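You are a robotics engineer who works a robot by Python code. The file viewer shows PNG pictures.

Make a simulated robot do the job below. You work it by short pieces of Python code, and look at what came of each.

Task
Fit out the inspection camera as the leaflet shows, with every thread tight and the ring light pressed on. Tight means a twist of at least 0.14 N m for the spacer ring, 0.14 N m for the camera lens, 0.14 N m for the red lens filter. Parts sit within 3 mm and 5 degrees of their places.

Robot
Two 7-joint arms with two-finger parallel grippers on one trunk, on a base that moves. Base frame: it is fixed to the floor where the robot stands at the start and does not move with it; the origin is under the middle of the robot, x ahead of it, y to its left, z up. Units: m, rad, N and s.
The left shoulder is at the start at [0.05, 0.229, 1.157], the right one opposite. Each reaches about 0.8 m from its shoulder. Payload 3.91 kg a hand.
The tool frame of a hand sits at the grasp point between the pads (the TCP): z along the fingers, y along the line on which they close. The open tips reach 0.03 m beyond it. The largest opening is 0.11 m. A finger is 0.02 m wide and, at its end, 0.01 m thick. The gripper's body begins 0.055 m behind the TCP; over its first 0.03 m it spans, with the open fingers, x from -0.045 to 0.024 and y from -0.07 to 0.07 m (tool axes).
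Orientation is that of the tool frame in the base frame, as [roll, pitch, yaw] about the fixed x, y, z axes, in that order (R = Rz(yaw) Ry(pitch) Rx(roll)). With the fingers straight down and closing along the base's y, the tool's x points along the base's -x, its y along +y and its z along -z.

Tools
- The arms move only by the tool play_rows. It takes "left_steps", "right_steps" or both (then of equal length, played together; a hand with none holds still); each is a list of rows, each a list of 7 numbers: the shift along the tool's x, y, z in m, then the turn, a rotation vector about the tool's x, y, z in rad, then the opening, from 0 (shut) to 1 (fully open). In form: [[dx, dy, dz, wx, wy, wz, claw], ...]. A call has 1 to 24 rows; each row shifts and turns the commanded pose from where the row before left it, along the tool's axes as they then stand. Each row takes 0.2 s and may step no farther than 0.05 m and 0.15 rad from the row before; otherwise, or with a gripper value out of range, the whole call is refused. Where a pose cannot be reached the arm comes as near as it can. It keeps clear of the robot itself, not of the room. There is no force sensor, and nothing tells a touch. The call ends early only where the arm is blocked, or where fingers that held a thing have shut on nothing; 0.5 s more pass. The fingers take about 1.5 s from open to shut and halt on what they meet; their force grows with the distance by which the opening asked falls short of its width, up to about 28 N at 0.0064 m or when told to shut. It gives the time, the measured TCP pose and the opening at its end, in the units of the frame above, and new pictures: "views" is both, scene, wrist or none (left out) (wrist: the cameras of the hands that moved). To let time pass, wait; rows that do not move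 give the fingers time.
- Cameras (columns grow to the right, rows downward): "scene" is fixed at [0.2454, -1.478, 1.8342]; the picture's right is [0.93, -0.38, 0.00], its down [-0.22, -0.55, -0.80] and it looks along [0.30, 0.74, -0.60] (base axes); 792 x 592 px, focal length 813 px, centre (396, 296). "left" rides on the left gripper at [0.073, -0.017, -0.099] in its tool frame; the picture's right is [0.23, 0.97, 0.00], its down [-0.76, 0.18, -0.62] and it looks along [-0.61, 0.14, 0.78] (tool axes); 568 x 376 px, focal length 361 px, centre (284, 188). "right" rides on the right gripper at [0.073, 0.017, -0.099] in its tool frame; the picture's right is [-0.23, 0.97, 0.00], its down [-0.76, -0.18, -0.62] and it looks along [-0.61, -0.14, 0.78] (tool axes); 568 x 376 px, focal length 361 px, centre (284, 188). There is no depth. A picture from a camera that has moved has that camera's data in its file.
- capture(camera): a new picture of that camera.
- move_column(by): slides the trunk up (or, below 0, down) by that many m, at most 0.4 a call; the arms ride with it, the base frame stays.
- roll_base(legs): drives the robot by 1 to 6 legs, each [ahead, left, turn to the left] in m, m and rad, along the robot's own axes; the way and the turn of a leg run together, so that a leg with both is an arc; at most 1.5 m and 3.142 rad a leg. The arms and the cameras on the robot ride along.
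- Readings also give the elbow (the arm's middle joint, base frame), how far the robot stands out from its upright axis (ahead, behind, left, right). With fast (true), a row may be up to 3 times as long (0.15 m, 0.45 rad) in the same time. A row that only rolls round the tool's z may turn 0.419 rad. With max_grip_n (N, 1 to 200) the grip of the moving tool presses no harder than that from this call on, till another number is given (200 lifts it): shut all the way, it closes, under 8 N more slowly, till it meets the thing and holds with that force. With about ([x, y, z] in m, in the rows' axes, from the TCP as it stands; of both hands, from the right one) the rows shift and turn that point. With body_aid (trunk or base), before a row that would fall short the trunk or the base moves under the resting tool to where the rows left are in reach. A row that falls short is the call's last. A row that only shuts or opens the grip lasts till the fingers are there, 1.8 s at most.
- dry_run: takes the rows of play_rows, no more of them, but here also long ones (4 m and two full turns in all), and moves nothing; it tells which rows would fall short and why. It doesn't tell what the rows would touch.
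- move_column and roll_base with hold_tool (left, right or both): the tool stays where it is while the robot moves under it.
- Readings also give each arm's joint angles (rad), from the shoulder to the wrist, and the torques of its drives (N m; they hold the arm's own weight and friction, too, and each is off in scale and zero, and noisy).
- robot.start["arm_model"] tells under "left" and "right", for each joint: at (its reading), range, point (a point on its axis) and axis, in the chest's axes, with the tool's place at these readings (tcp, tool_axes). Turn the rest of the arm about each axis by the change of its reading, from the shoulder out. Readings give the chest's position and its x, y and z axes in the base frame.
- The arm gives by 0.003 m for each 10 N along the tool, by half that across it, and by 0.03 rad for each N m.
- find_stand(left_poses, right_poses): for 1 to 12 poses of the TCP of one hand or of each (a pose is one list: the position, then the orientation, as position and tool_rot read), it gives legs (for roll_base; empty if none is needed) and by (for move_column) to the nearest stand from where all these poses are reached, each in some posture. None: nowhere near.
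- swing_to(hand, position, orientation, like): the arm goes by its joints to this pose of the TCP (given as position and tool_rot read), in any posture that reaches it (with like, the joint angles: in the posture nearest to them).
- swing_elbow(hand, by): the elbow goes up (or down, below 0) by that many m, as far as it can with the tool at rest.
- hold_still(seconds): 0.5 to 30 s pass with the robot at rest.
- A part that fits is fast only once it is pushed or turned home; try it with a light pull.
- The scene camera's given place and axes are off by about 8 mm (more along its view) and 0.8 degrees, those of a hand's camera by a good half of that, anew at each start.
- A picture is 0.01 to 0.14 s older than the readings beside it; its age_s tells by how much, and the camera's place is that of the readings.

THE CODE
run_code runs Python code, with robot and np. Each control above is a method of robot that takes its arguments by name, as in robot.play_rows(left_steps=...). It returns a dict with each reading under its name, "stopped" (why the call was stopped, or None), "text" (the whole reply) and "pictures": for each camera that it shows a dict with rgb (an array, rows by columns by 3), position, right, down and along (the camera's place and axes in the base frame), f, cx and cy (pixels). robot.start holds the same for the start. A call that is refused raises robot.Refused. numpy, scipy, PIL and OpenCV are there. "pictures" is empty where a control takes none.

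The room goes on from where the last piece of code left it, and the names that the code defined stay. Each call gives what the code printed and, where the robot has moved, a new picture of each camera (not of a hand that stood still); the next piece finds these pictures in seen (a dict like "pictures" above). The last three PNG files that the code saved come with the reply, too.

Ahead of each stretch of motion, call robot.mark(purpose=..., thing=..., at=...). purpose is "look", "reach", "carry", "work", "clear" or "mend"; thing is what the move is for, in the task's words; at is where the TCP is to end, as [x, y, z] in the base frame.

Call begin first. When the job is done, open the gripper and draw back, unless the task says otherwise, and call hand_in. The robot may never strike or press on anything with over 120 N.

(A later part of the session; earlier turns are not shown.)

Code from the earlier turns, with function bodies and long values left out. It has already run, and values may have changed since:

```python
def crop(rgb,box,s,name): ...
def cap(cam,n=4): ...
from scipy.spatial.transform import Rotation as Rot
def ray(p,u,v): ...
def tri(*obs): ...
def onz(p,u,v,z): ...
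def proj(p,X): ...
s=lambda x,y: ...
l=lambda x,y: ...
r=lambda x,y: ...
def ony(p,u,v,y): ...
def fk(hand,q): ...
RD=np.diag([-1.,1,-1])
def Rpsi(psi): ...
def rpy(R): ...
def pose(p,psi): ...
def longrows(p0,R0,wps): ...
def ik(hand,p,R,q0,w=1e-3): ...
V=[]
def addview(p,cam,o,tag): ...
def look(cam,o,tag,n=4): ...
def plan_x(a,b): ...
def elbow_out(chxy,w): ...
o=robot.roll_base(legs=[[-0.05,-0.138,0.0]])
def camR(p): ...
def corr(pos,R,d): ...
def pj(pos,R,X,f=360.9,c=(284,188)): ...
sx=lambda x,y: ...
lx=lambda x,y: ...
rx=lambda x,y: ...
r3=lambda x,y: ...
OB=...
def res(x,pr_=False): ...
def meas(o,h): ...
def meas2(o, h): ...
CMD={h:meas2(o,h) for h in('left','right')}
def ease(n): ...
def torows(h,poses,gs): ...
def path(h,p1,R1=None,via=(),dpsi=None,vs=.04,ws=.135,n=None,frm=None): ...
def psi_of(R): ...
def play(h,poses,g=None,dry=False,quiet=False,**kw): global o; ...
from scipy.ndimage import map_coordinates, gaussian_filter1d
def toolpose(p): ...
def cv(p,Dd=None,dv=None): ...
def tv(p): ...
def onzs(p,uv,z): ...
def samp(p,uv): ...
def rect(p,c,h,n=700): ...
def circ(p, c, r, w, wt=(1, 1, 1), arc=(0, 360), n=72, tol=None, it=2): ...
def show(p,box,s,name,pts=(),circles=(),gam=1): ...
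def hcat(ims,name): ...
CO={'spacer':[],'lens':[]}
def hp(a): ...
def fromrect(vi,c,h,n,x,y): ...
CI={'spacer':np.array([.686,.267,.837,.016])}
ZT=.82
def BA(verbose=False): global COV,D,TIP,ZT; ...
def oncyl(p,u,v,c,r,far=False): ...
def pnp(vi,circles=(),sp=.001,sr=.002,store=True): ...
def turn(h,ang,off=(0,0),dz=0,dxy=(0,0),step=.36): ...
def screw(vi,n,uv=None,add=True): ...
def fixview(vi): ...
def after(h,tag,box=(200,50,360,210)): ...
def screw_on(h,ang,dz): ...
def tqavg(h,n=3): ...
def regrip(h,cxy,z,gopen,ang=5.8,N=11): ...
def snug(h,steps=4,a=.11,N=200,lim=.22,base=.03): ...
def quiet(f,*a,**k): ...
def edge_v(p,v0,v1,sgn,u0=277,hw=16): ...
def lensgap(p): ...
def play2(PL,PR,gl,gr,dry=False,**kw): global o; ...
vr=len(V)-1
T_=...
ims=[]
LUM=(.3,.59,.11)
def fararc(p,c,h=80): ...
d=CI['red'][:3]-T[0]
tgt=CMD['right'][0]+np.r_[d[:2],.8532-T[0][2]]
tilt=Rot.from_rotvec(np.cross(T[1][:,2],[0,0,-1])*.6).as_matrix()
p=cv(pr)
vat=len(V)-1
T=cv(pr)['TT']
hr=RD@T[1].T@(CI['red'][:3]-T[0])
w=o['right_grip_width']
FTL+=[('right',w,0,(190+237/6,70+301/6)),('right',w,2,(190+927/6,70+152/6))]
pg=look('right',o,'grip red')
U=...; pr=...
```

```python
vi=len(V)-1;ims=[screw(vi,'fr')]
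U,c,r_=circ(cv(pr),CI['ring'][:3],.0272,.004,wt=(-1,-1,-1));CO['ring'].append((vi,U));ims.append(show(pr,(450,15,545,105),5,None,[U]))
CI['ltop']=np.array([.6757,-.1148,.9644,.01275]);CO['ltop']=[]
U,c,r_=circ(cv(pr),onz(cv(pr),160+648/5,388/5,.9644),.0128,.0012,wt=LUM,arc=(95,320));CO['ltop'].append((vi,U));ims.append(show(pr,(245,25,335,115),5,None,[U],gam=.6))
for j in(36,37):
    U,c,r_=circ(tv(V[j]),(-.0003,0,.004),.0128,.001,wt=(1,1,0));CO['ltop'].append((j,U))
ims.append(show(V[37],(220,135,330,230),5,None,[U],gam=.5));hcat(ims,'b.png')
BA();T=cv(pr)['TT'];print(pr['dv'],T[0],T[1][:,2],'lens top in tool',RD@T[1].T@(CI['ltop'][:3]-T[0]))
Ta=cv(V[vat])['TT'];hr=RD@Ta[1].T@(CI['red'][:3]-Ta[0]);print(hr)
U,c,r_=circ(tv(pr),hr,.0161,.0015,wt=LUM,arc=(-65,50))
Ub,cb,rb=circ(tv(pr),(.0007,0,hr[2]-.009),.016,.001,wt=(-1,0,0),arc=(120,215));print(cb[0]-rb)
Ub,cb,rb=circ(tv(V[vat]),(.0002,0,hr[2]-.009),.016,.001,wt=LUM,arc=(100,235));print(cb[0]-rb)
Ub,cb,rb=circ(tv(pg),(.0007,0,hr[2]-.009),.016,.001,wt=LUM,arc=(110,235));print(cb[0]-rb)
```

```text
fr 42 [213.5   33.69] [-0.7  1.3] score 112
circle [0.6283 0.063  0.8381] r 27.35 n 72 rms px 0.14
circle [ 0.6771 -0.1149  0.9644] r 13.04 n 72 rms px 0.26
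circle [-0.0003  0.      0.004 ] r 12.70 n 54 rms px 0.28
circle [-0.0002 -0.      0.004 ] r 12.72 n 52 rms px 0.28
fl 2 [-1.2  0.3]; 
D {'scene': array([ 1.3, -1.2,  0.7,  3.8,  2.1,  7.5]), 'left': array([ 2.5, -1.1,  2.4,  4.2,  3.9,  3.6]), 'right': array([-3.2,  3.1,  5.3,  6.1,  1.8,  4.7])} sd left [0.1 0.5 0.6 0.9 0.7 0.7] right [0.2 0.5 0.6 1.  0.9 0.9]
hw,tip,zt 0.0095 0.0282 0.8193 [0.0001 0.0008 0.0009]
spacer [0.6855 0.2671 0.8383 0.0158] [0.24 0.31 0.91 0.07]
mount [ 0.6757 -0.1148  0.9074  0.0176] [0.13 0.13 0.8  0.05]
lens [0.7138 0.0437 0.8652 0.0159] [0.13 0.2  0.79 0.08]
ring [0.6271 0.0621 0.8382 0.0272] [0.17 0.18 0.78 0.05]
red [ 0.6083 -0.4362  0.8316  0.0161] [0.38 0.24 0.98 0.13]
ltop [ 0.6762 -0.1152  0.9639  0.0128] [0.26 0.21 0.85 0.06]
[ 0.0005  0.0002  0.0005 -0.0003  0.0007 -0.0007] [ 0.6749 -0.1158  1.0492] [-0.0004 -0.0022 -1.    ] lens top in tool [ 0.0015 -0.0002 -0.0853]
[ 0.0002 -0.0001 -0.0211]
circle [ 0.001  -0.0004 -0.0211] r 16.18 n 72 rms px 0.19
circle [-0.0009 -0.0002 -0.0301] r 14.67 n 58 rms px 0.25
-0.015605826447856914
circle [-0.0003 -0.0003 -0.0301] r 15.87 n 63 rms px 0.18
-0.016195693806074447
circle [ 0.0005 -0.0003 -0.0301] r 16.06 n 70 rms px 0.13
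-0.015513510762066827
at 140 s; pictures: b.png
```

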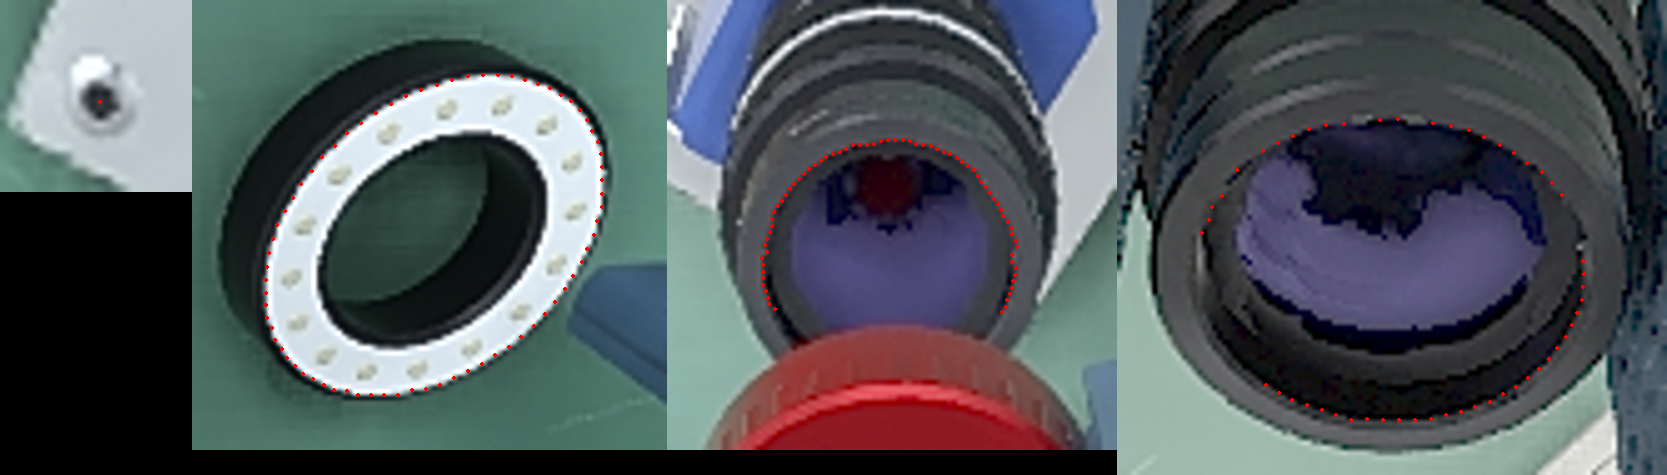

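```python
Rf=CMD['right'][1]@RD
tgt=CMD['right'][0]+np.r_[(Rf@[.0006,0,0])[:2],-.046]
play('right',path('right',tgt,n=5));pr=look('right',o,'red near');vi=len(V)-1
ims=[screw(vi,'fr'),screw(vi,'nl')]
U,c,r_=circ(cv(pr),CI['ring'][:3],.0272,.004,wt=(-1,-1,-1));CO['ring'].append((vi,U))
quiet(BA);T=cv(pr)['TT'];print(pr['dv'],T[0],T[1][:,2],'lens top in tool',RD@T[1].T@(CI['ltop'][:3]-T[0]),RD@T[1].T@(np.r_[CI['mount'][:2],CI['ltop'][2]]-T[0]),CI['ltop'])
hcat([show(cv(pr),(215,20,365,190),6,None,circles=[(CI['ltop'][:3],.0159),(CI['ltop'][:3]-[0,0,.0125],.0183)],gam=.6),show(cap('scene'),(310,180,365,265),12,None)],'a.png')
```

```text
t 141.7 p [ 0.676  -0.1157  1.0025] err mm [-0.2 -0.1 -1.5] rot [-0.004  0.003 -0.003] w 0.0313 
  q [1.653, -0.284, -1.587, 0.712, -1.491, 1.607, -2.845] tq [13.47, 0.72, 4.41, -0.68, 0.04, 0.02, 0.07] 
  elbow [0.4957, -0.3541, 1.1819] out [0.575, 0.295, 0.534, 0.295] chest [0.155, -0.2316, 1.1573]
fr 43 [203.93  50.  ] [-0.3  0.7] score 128
nl 43 [379.01  10.44] [-0.6  1.7] score 96
circle [0.6279 0.0627 0.8382] r 27.29 n 67 rms px 0.15
[ 0.0005  0.0003  0.0002  0.      0.0004 -0.0004] [ 0.6761 -0.1156  1.0023] [-0.0007 -0.0009 -1.    ] lens top in tool [ 0.0004  0.0003 -0.0383] [ 0.0002  0.0009 -0.0383] [ 0.6763 -0.1151  0.9639  0.0128]
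at 142 s; pictures: scene, right, a.png
```

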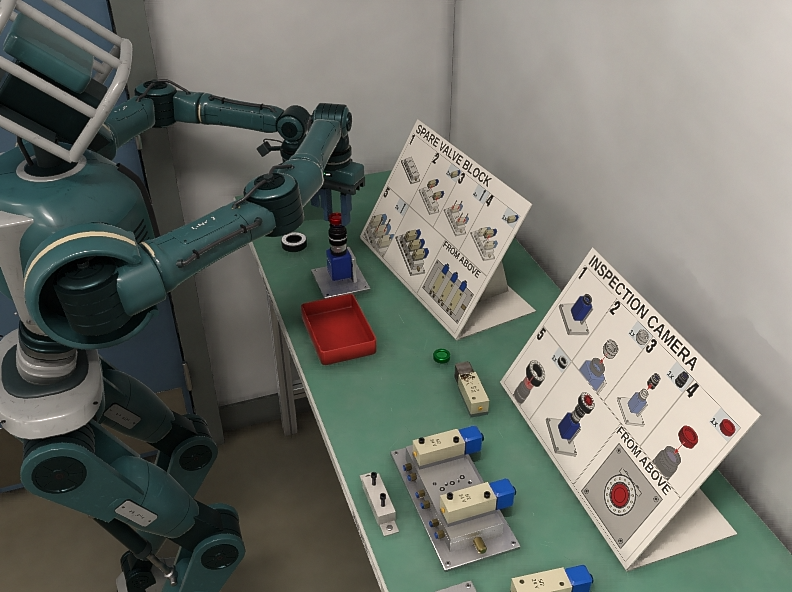

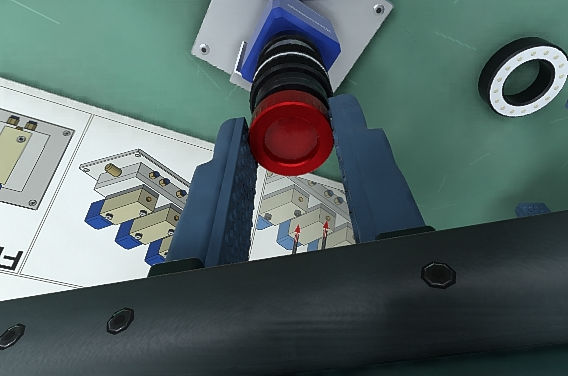

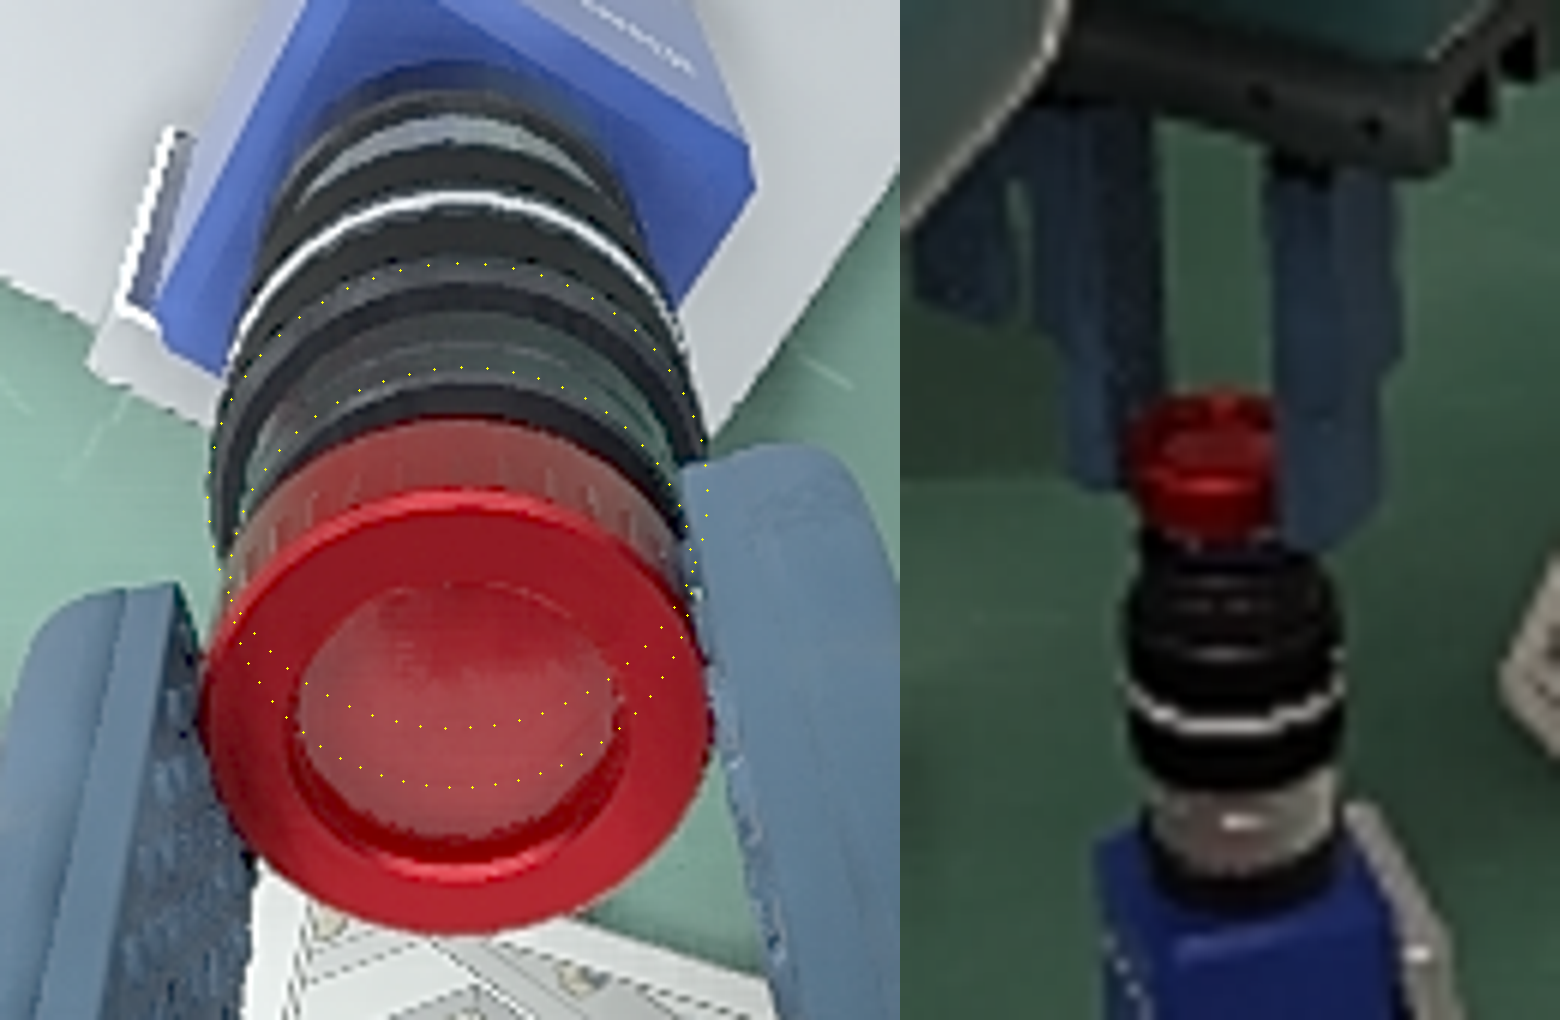

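```python
def afterR(tag):
    p=look('right',o,tag);vi=len(V)-1;quiet(fixview,vi);T=cv(p)['TT'];print('dv',(p['dv']*1e3).round(1),'tcp',T[0],'tilt',T[1][:2,2],'lens top in tool',(RD@T[1].T@(CI['ltop'][:3]-T[0])*1e3).round(1))
    U,c,r_=circ(tv(p),hr,.0161,.0015,wt=LUM,arc=(-65,50))
    hcat([show(cv(p),(215,20,365,190),6,None,[U],gam=.6),show(cap('scene'),(310,180,365,265),12,None)],'a.png');return p
p0,R_=CMD['right'];d=Rf@np.array([0,.0003,0])
play('right',[(p0+d+[0,0,-z],R_) for z in(.002,.004,.006,.0073)]);pr=afterR('red set')
```

```text
t 142.8 p [ 0.6755 -0.1147  0.9964] err mm [-0.5  0.7 -0.3] rot [-0.002  0.001 -0.002] w 0.0311 
  q [1.642, -0.281, -1.592, 0.721, -1.496, 1.593, -2.841] tq [12.03, 1.79, 3.64, -0.28, -0.05, 0.49, 0.15] 
  elbow [0.4963, -0.3544, 1.1796] out [0.575, 0.295, 0.534, 0.295] chest [0.155, -0.2314, 1.1573]
dv [-0.1 -0.1 -0.1  0.3 -0.  -0.7] tcp [ 0.676  -0.1149  0.9966] tilt [0.0018 0.0007] lens top in tool [  0.   -0.3 -32.6]
circle [ 0.0012 -0.0004 -0.0211] r 16.10 n 69 rms px 0.25
at 143 s; pictures: scene, right, a.png
```

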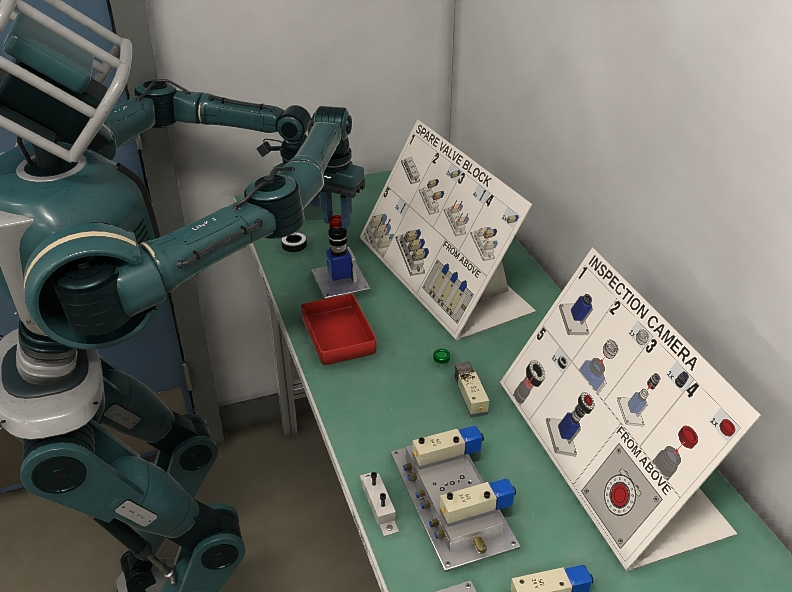

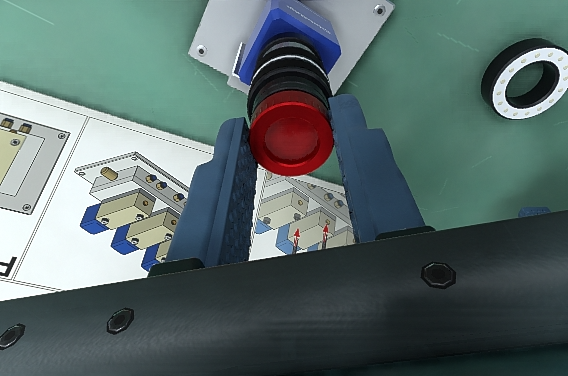

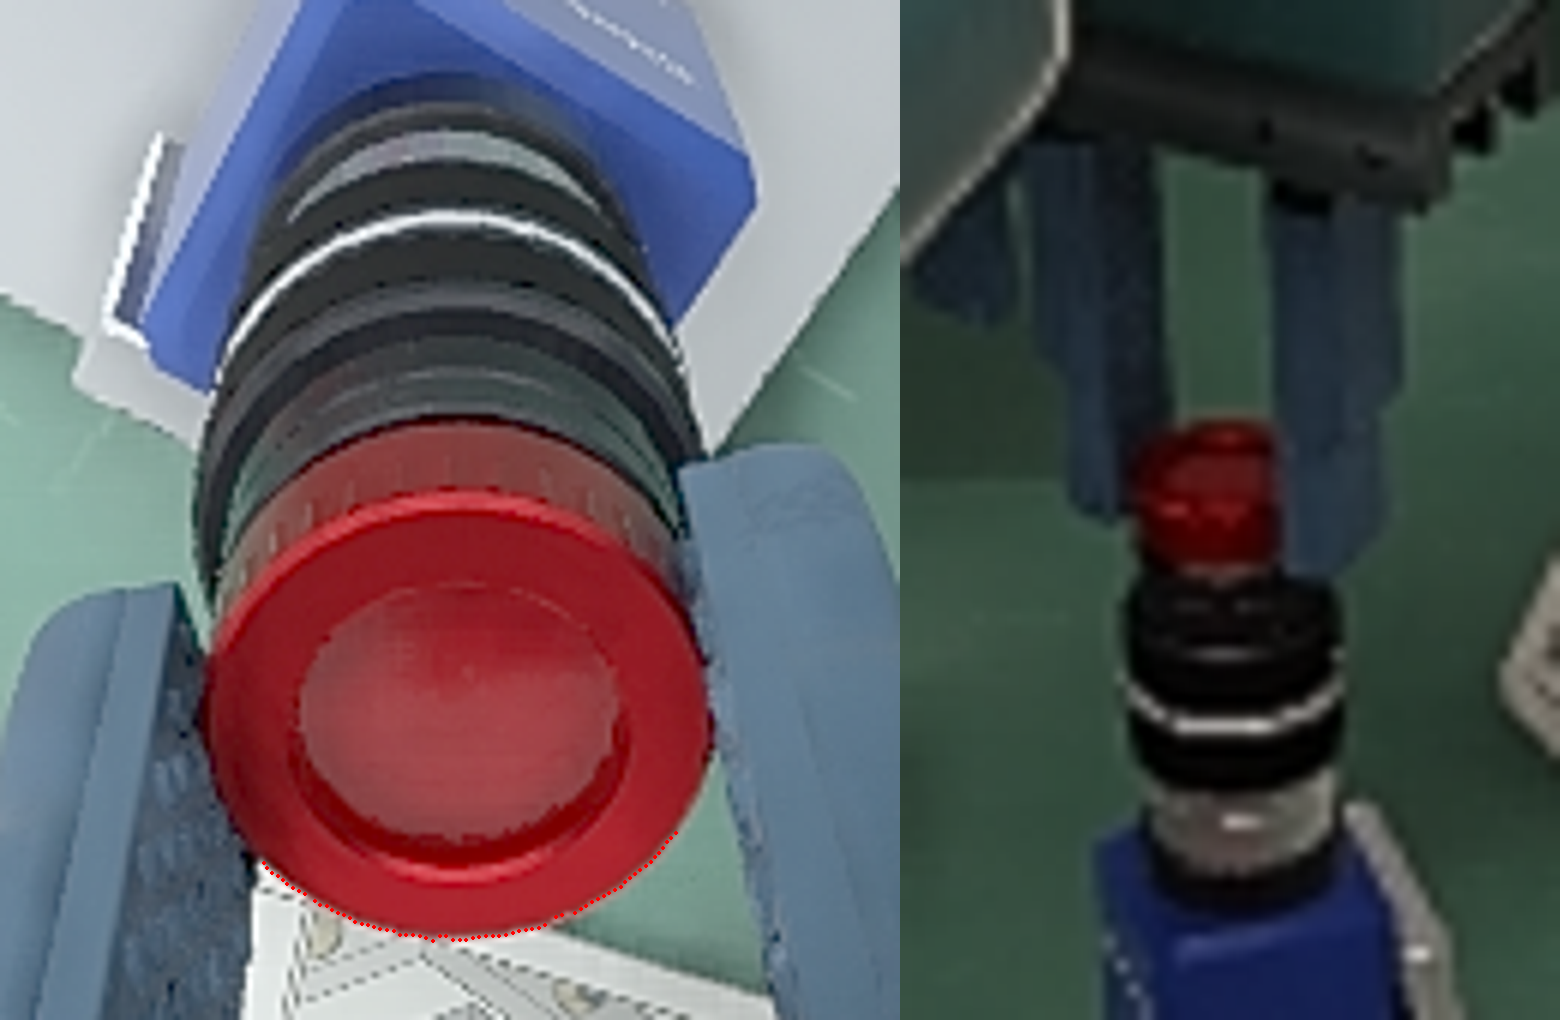

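```python
robot.mark(purpose='work',thing='red lens filter',at=[0.676,-0.115,0.995])
p0,R_=CMD['right'];first=(p0+Rf@np.array([-.0002,-.0003,0])+[0,0,-.001],R_);CMD['right']=first
ps_=[first]+turn('right',2.88,off=(.0004,0),dz=-.0004,step=.36);CMD['right']=(p0,R_)
if 'every row' in play('right',ps_,dry=True):
    play('right',ps_);pr=afterR('red turn1')
    if o['right_joint torques'][6]<.22 and not o['stopped']:
        ps_=turn('right',2.88,off=(.0004,0),dz=-.0004,step=.36)
        if 'every row' in play('right',ps_,dry=True):
            play('right',ps_);pr=afterR('red turn2')
```

```text
10 every row is in reach
t 145.3 p [ 0.675  -0.1155  0.9963] err mm [-1.5 -0.3  1. ] rot [ 0.002  0.001 -0.002] w 0.0311 
  q [1.66, -0.274, -1.634, 0.733, -1.447, 1.573, 0.042] tq [12.48, 2.0, 3.98, -1.07, -0.29, -0.2, 0.16] 
  elbow [0.4955, -0.3573, 1.184] out [0.601, 0.295, 0.534, 0.295] chest [0.1546, -0.2314, 1.1572]
dv [ 1.3  0.1  0.1  0.3  1.  -1.6] tcp [ 0.6763 -0.1147  0.9961] tilt [0.0013 0.0049] lens top in tool [  0.6   0.3 -32.1]
circle [ 0.0018 -0.0005 -0.0211] r 15.12 n 69 rms px 0.24
9 every row is in reach
t 147.6 p [ 0.6753 -0.114   0.9953] err mm [-0.8  1.9  0.4] rot [ 0.002  0.004 -0.007] w 0.0311 
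  q [1.689, -0.286, -1.709, 0.717, -1.363, 1.543, 2.915] tq [11.59, 2.05, 2.56, -1.4, -0.34, 0.42, 0.13] 
  elbow [0.4948, -0.3548, 1.1878] out [0.581, 0.295, 0.534, 0.295] chest [0.1546, -0.2314, 1.1573]
dv [ 0.5 -0.5  0.3  0.4  0.4 -0.1] tcp [ 0.6762 -0.1147  0.9951] tilt [-0.001   0.0031] lens top in tool [ -0.4  -0.3 -31.2]
circle [ 0.0014 -0.0003 -0.0211] r 16.12 n 69 rms px 0.23
at 148 s; pictures: scene, right, a.png
```

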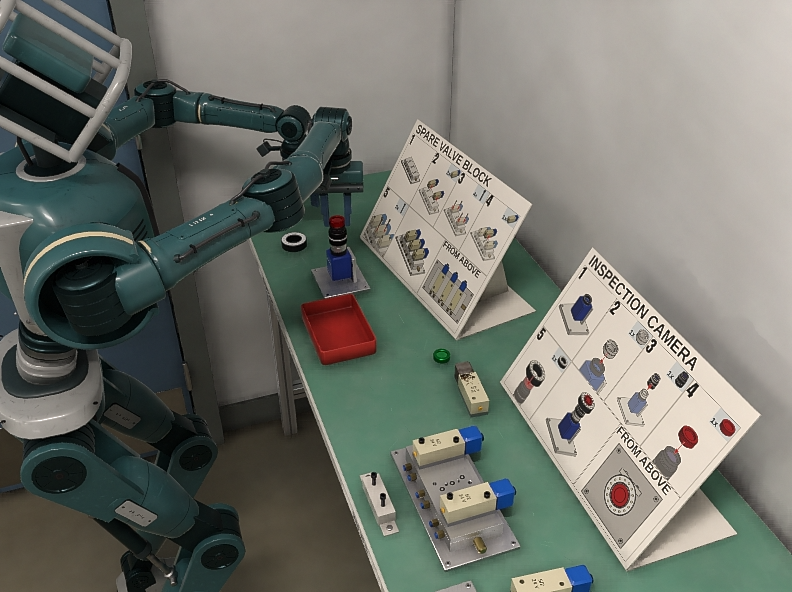

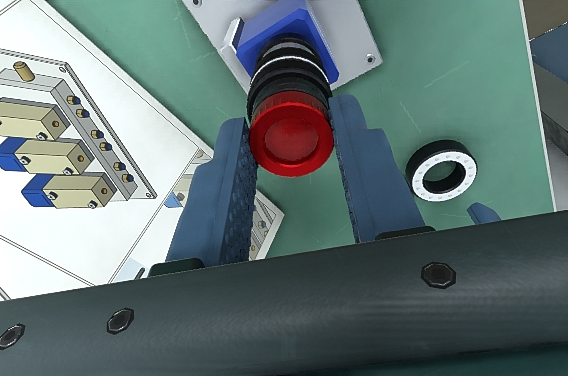

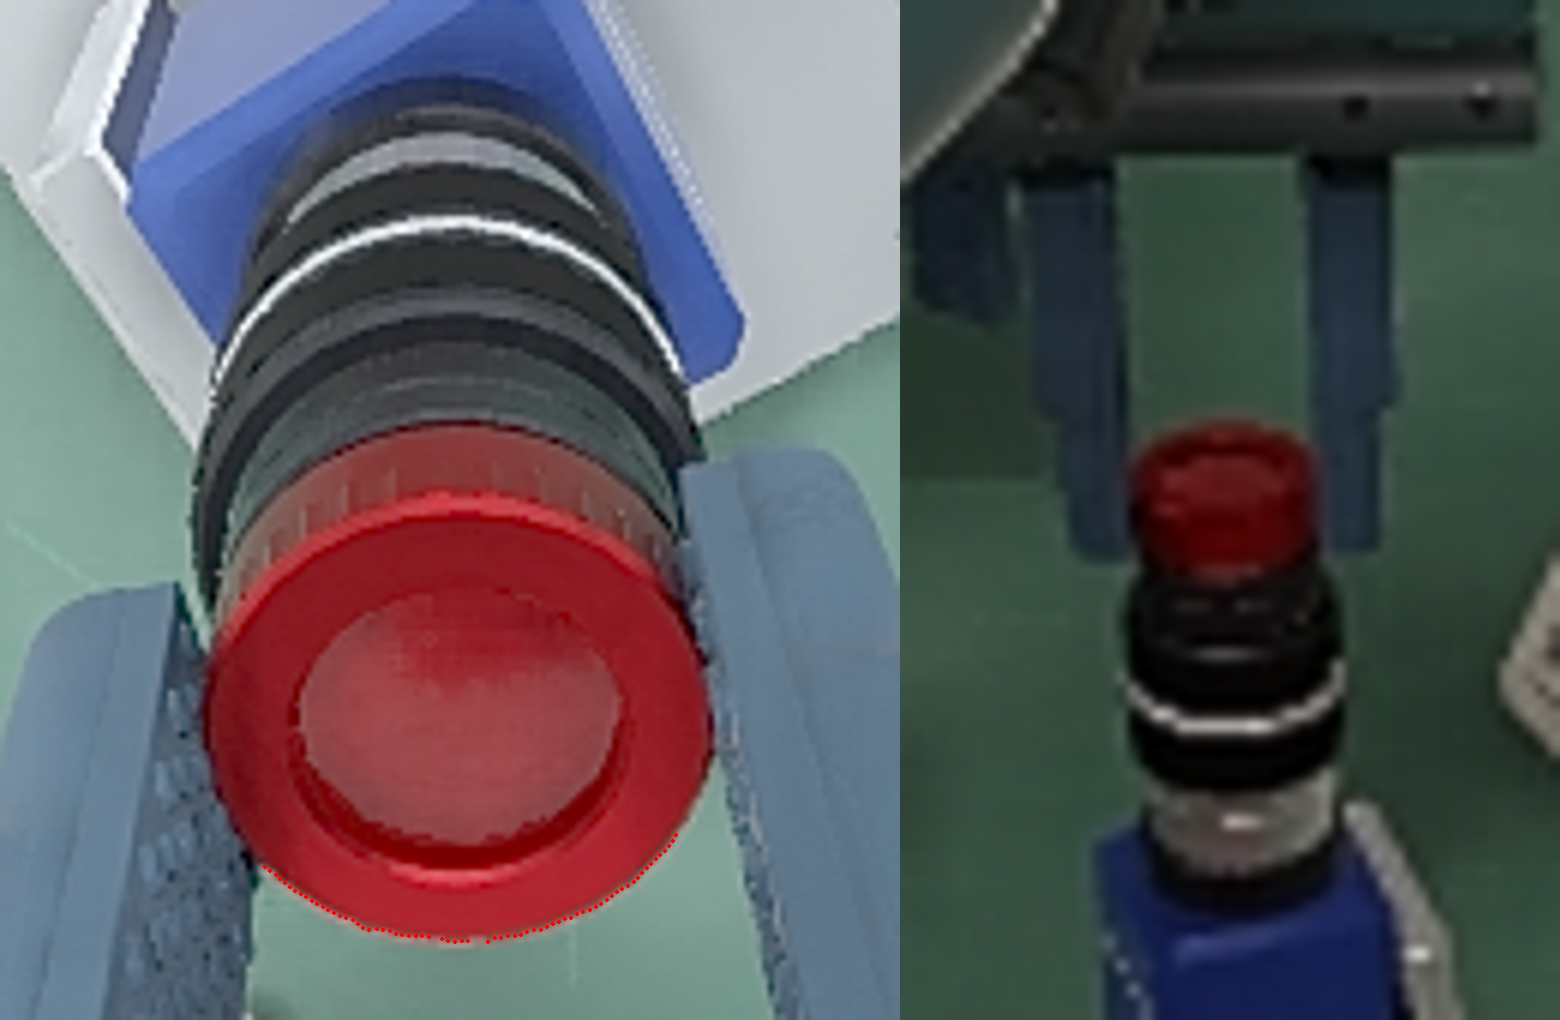

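```python
p0,R_=CMD['right']
play('right',[(p0+[0,0,.002],R_),(p0+[0,0,.0042],R_)]);pr=afterR('red pull')
```

```text
t 148.1 p [ 0.6763 -0.1142  0.9952] err mm [ 0.1  1.7 -3.9] rot [-0.     0.006 -0.007] w 0.0311 
  q [1.691, -0.286, -1.709, 0.717, -1.361, 1.546, 2.915] tq [16.4, 2.47, 4.69, -2.2, -0.36, 0.6, 0.12] 
  elbow [0.4948, -0.3548, 1.1878] out [0.581, 0.295, 0.535, 0.295] chest [0.1568, -0.2316, 1.1566]
dv [ 0.6  0.   0.2  0.   0.4 -0.1] tcp [ 0.6765 -0.1148  0.9952] tilt [-0.0041  0.0008] lens top in tool [ -0.4  -0.  -31.3]
circle [ 0.0014 -0.0003 -0.0211] r 16.10 n 68 rms px 0.21
at 148 s; pictures: scene, a.png
```

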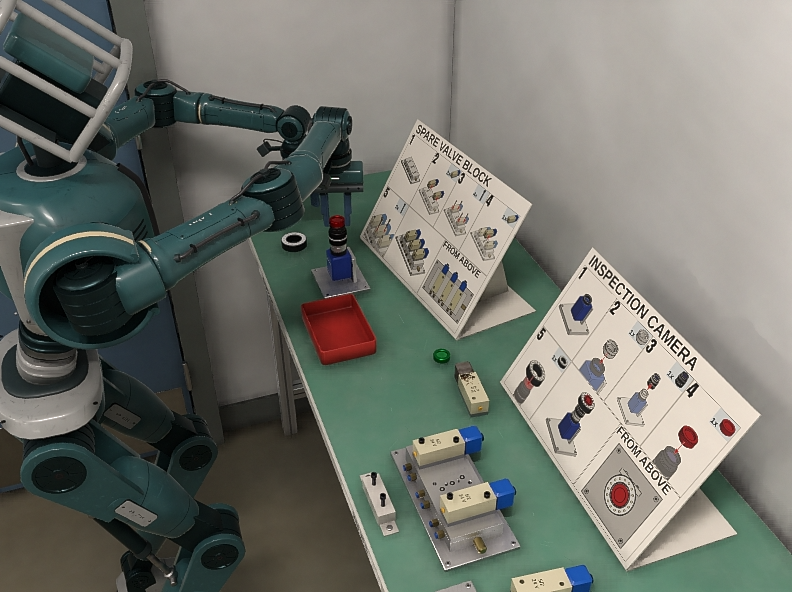

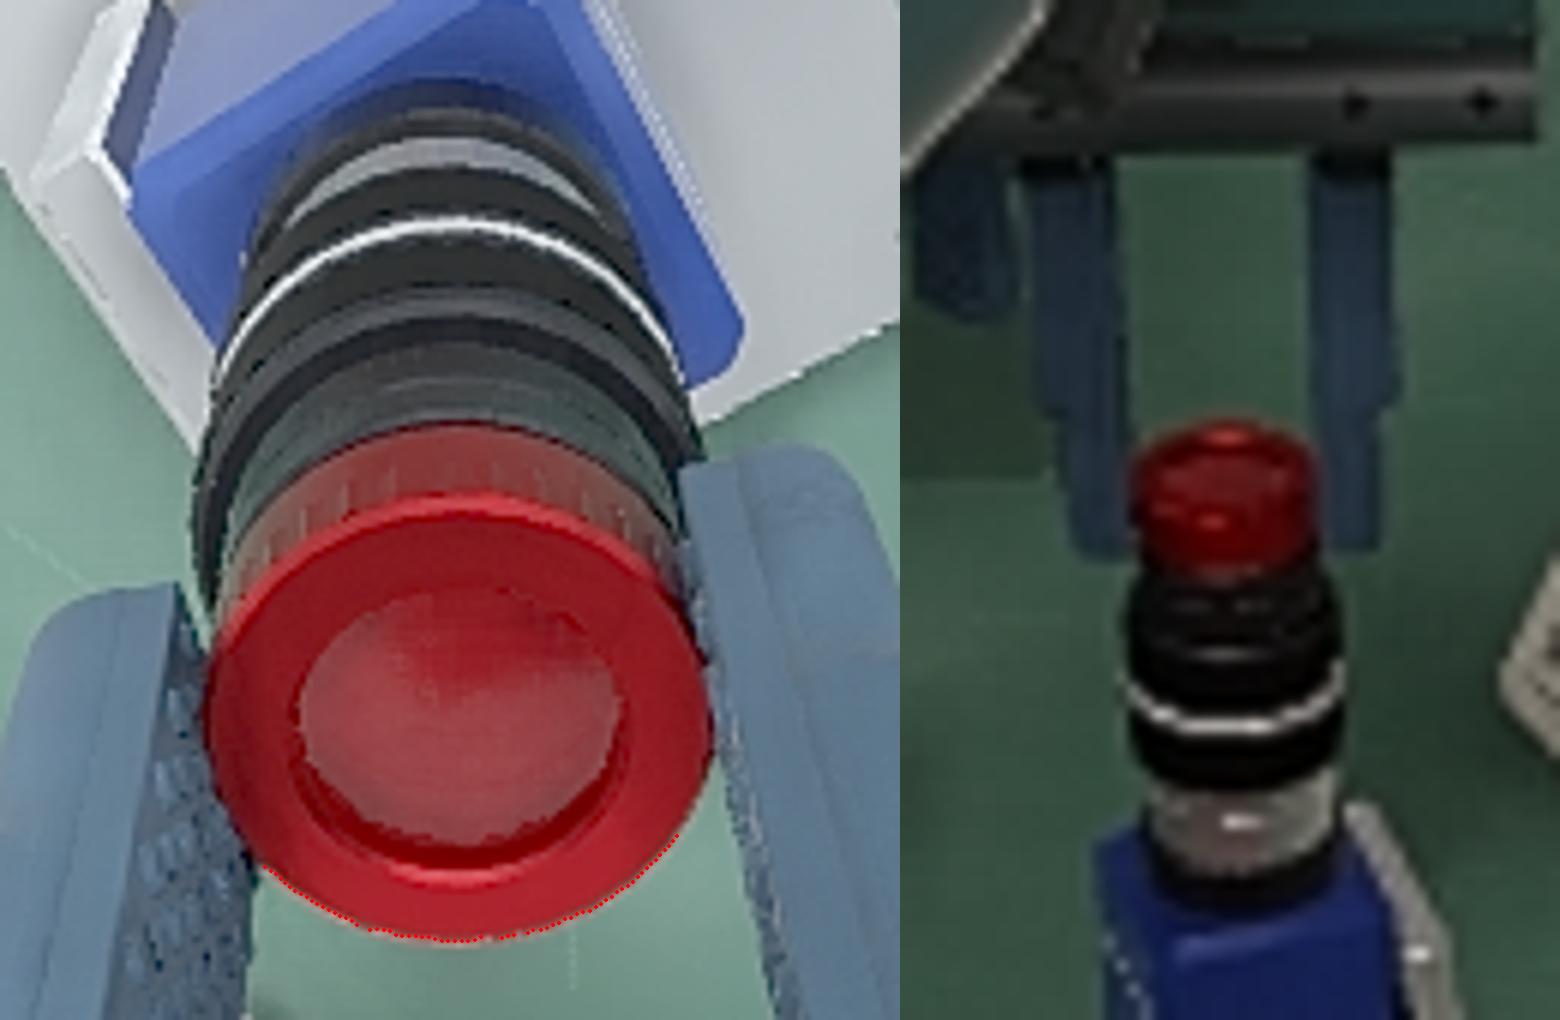

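```python
def redgap(p):
    us=np.arange(275,307)+.5;vs=np.arange(48,66,.1);I=samp(p,np.stack(np.meshgrid(us,vs,indexing='ij'),-1)).mean(-1);j=gaussian_filter1d(I,8,axis=1).argmax(1);a=np.polyfit(us-291,vs[j],2);w=a[2]-a[1]**2/4/a[0]
    U,c,r_=quiet(circ,tv(p),hr,.0161,.0025,wt=LUM,arc=(-50,35));t=tv(p)
    # height of the filter's top over the lens's white band, axis taken from the pose
    T=cv(p)['TT'];ax=RD@T[1].T@(CI['ltop'][:3]-T[0]);vb=np.polyfit(U[:,0]-291,U[:,1],4)[-1]
    h=oncyl(t,291,vb,ax,.0161,True)[2]-oncyl(t,291,w,ax,.0184)[2];print('band v %.2f far v %.2f  h %.2f  tcp z %.4f'%(w,vb,h*1e3,T[0][2]))
for i in(44,46,47): redgap(V[i])
p0,R_=CMD['right'];play('right',[(np.r_[p0[:2],.9964],R_)],quiet=True)
RXY=(.6762,-.1150);done=False
for s_ in range(2):
    regrip('right',RXY,.9966,.37,ang=5.76,N=20);w0=o['right_grip_width']
    for ang in(2.88,2.88):
        tq=screw_on('right',ang,-.00025)
        if tq>.215 or abs(o['right_grip_width']-w0)>.00045 or o['stopped']: done=True;break
    pr=afterR('red turn');redgap(pr)
    if done: break
```

```text
band v 56.22 far v 176.51  h 39.80  tcp z 0.9966
band v 57.07 far v 176.70  h 38.06  tcp z 0.9951
band v 57.28 far v 176.71  h 37.75  tcp z 0.9952
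t 153.5 p [ 0.6764 -0.1141  0.9954] err mm [ 0.2  0.9 -1.2] rot [ 0.001 -0.     0.002] w 0.0311 
  q [1.639, -0.281, -1.587, 0.723, -1.503, 1.593, -2.843] tq [13.55, 0.74, 4.38, -0.36, 0.04, 0.02, 0.09] 
  elbow [0.4949, -0.3578, 1.1779] out [0.575, 0.295, 0.534, 0.295] chest [0.1565, -0.2319, 1.1568]
t 155.7 q7 0.038 tq7 0.14 lag -0.001 err [-0.4  0.4 -1.2] z 0.9951 w 0.0307 elbow [0.4962, -0.3571, 1.1822]
t 158.0 q7 2.913 tq7 0.18 lag -0.007 err [-0.6 -1.2 -1.2] z 0.9949 w 0.0302 elbow [0.4914, -0.3535, 1.1875]
dv [ 0.4  0.1  0.2 -0.   0.3 -0.1] tcp [ 0.6758 -0.1163  0.9949] tilt [-0.0045 -0.0033] lens top in tool [  1.4  -0.1 -31. ]
circle [-0.0046  0.0002 -0.0211] r 19.82 n 36 rms px 0.31
band v 61.79 far v 172.31  h 31.99  tcp z 0.9949
at 158 s; pictures: scene, a.png
```

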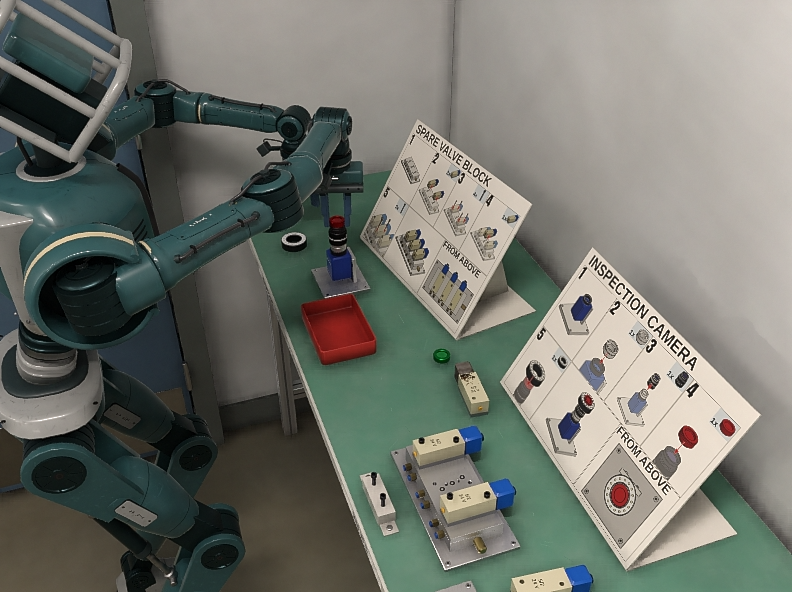

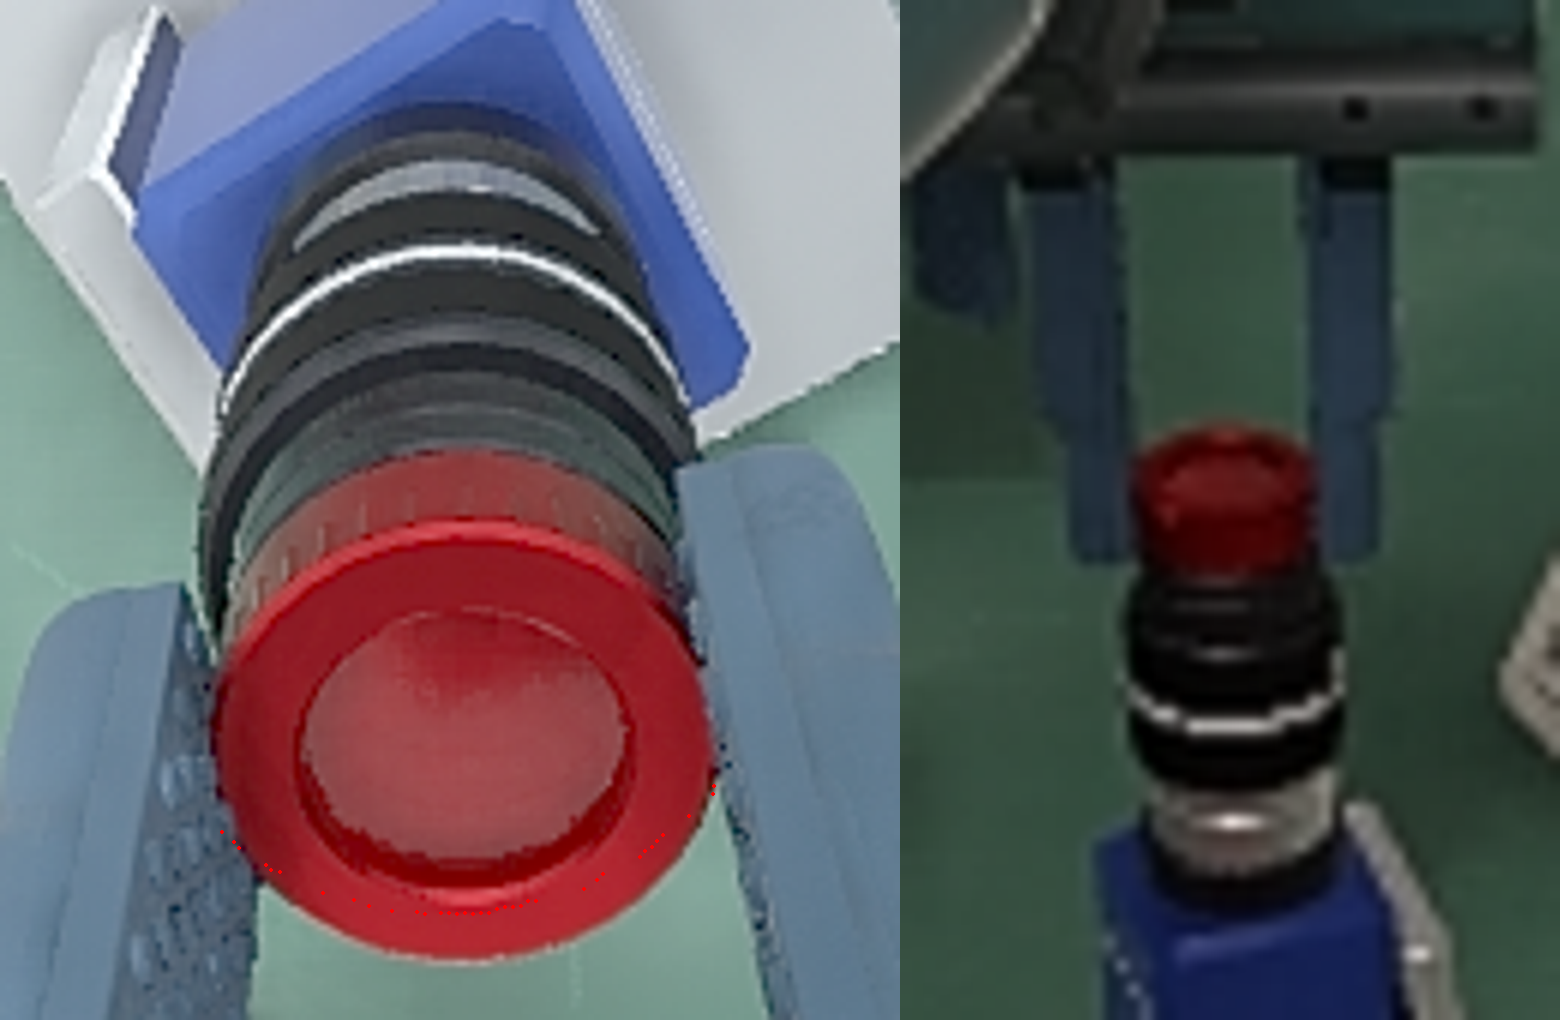

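```python
print(o['right_joint torques'])
snug('right',steps=1,a=.06,base=.125)
pb=look('right',o,'red test');hcat([show(V[47],(235,45,345,190),5,None,gam=.6),show(pr,(235,45,345,190),5,None,gam=.6),show(pb,(235,45,345,190),5,None,gam=.6)],'b.png')
```

```text
[15.11, 1.2, 5.54, -1.7, -0.08, -1.3, 0.18]
q7 2.971 twist 0.05 lag -0.004 w 0.0304 [14.75, 1.07, 5.81, -1.9, -0.02, -1.42, 0.17]
at 159 s; pictures: scene, right, b.png
```

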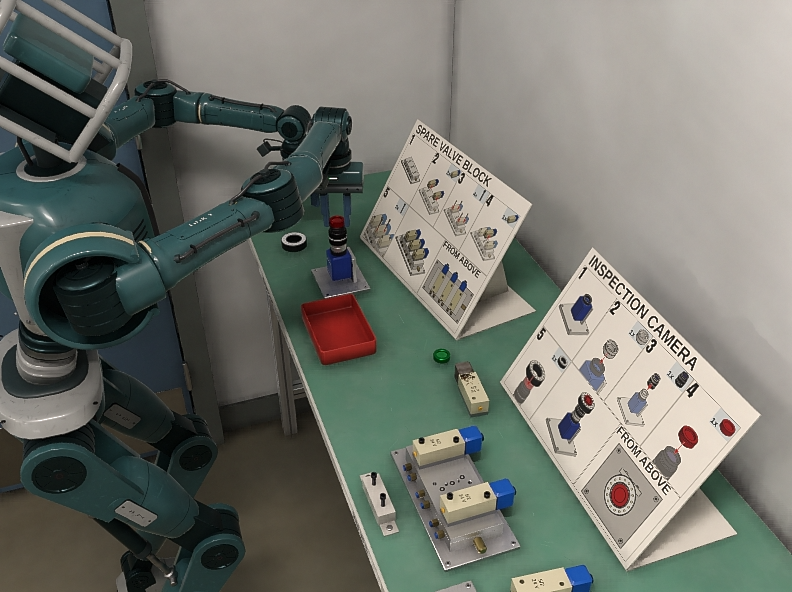

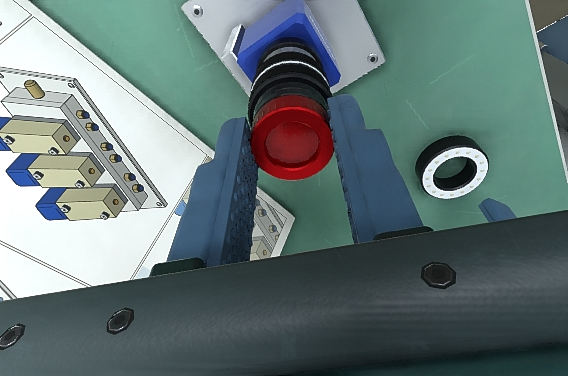

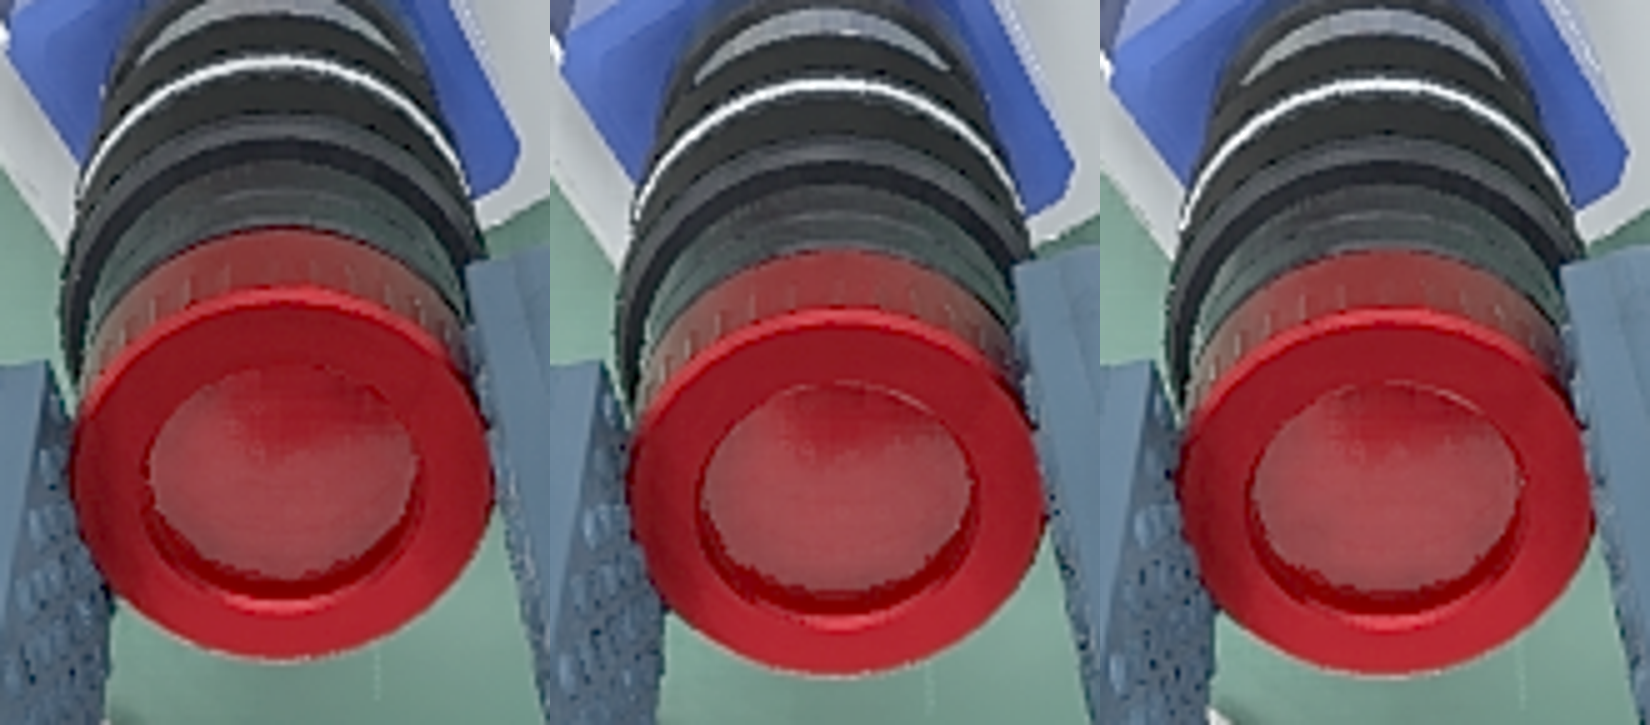

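```python
def afterR(tag):
    p=look('right',o,tag);vi=len(V)-1;quiet(fixview,vi);T=cv(p)['TT'];print('tcp',T[0],'tilt',T[1][:2,2],'lens top in tool',(RD@T[1].T@(CI['ltop'][:3]-T[0])*1e3).round(1),o['right_joint torques'])
    hcat([show(cv(p),(215,20,365,190),6,None,gam=.6),show(cap('scene'),(310,180,365,265),12,None)],'a.png');return p
def redgap(p):
    us=np.arange(275,307)+.5
    def peak(v0,v1,f):
        vs=np.arange(v0,v1,.1);I=samp(p,np.stack(np.meshgrid(us,vs,indexing='ij'),-1));a=np.polyfit(us-291,vs[f(I).argmax(1)],2);return a[2]-a[1]**2/4/a[0]
    w=peak(52,68,lambda I:gaussian_filter1d(I.mean(-1),8,axis=1));vb=peak(166,186,lambda I:gaussian_filter1d(I[...,1],8,axis=1,order=1,mode='nearest'))
    t=tv(p);T=cv(p)['TT'];ax=RD@T[1].T@(CI['ltop'][:3]-T[0])
    h=oncyl(t,291,vb,ax,.0161,True)[2]-oncyl(t,291,w,ax,.0184)[2];print('band v %.2f far v %.2f  h %.2f  tcp z %.4f'%(w,vb,h*1e3,T[0][2]))
RXY=(.6761,-.1158);done=False
for s_ in range(2):
    regrip('right',RXY,.9964,.37,ang=5.82 if s_==0 else 5.76,N=20)
    for ang in(2.88,2.88):
        tq=screw_on('right',ang,-.00025)
        if tq>.225 or o['stopped']: done=True;break
    pr=afterR('red turn');redgap(pr)
    if done: break
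```

```text
t 164.0 p [ 0.6756 -0.1153  0.9968] err mm [-0.5  0.5  0.4] rot [ 0.003 -0.002  0.003] w 0.0304 
  q [1.639, -0.271, -1.583, 0.74, -1.506, 1.592, -2.836] tq [13.68, 2.51, 3.92, -0.7, -0.4, 0.33, 0.12] 
  elbow [0.4996, -0.3609, 1.1786] out [0.574, 0.295, 0.534, 0.295] chest [0.1552, -0.2321, 1.1577]
t 166.2 q7 0.035 tq7 0.14 lag -0.002 err [-0.4  1.   0.2] z 0.9963 w 0.0304 elbow [0.4936, -0.3556, 1.181]
t 168.3 q7 2.908 tq7 0.15 lag 0.001 err [-0.7  0.3 -0.1] z 0.9958 w 0.0304 elbow [0.4966, -0.3546, 1.1871]
tcp [ 0.6759 -0.1158  0.9956] tilt [-0.0037 -0.0019] lens top in tool [  0.8  -0.2 -31.7] [15.29, 2.32, 4.12, -1.97, -0.51, -0.21, 0.15]
band v 59.56 far v 176.51  h 36.78  tcp z 0.9956
t 173.0 p [ 0.6757 -0.1154  0.9966] err mm [-0.4  0.4  0.2] rot [0.001 0.006 0.001] w 0.0304 
  q [1.637, -0.281, -1.581, 0.719, -1.503, 1.6, -2.845] tq [13.64, 1.61, 4.33, -1.28, -0.44, -0.12, 0.04] 
  elbow [0.4931, -0.3549, 1.1758] out [0.575, 0.295, 0.534, 0.295] chest [0.1551, -0.2322, 1.1576]
t 175.6 q7 0.04 tq7 0.29 lag -0.001 err [-0.8  0.   0.4] z 0.9965 w 0.0305 elbow [0.4958, -0.3571, 1.1813]
tcp [ 0.6765 -0.1144  0.9962] tilt [-0.0007  0.0028] lens top in tool [  0.8   0.3 -32.3] [14.15, 2.03, 4.12, -1.53, -0.66, -0.16, 0.29]
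band v 56.87 far v 172.19  h 37.00  tcp z 0.9962
at 176 s; pictures: scene, right, a.png
```

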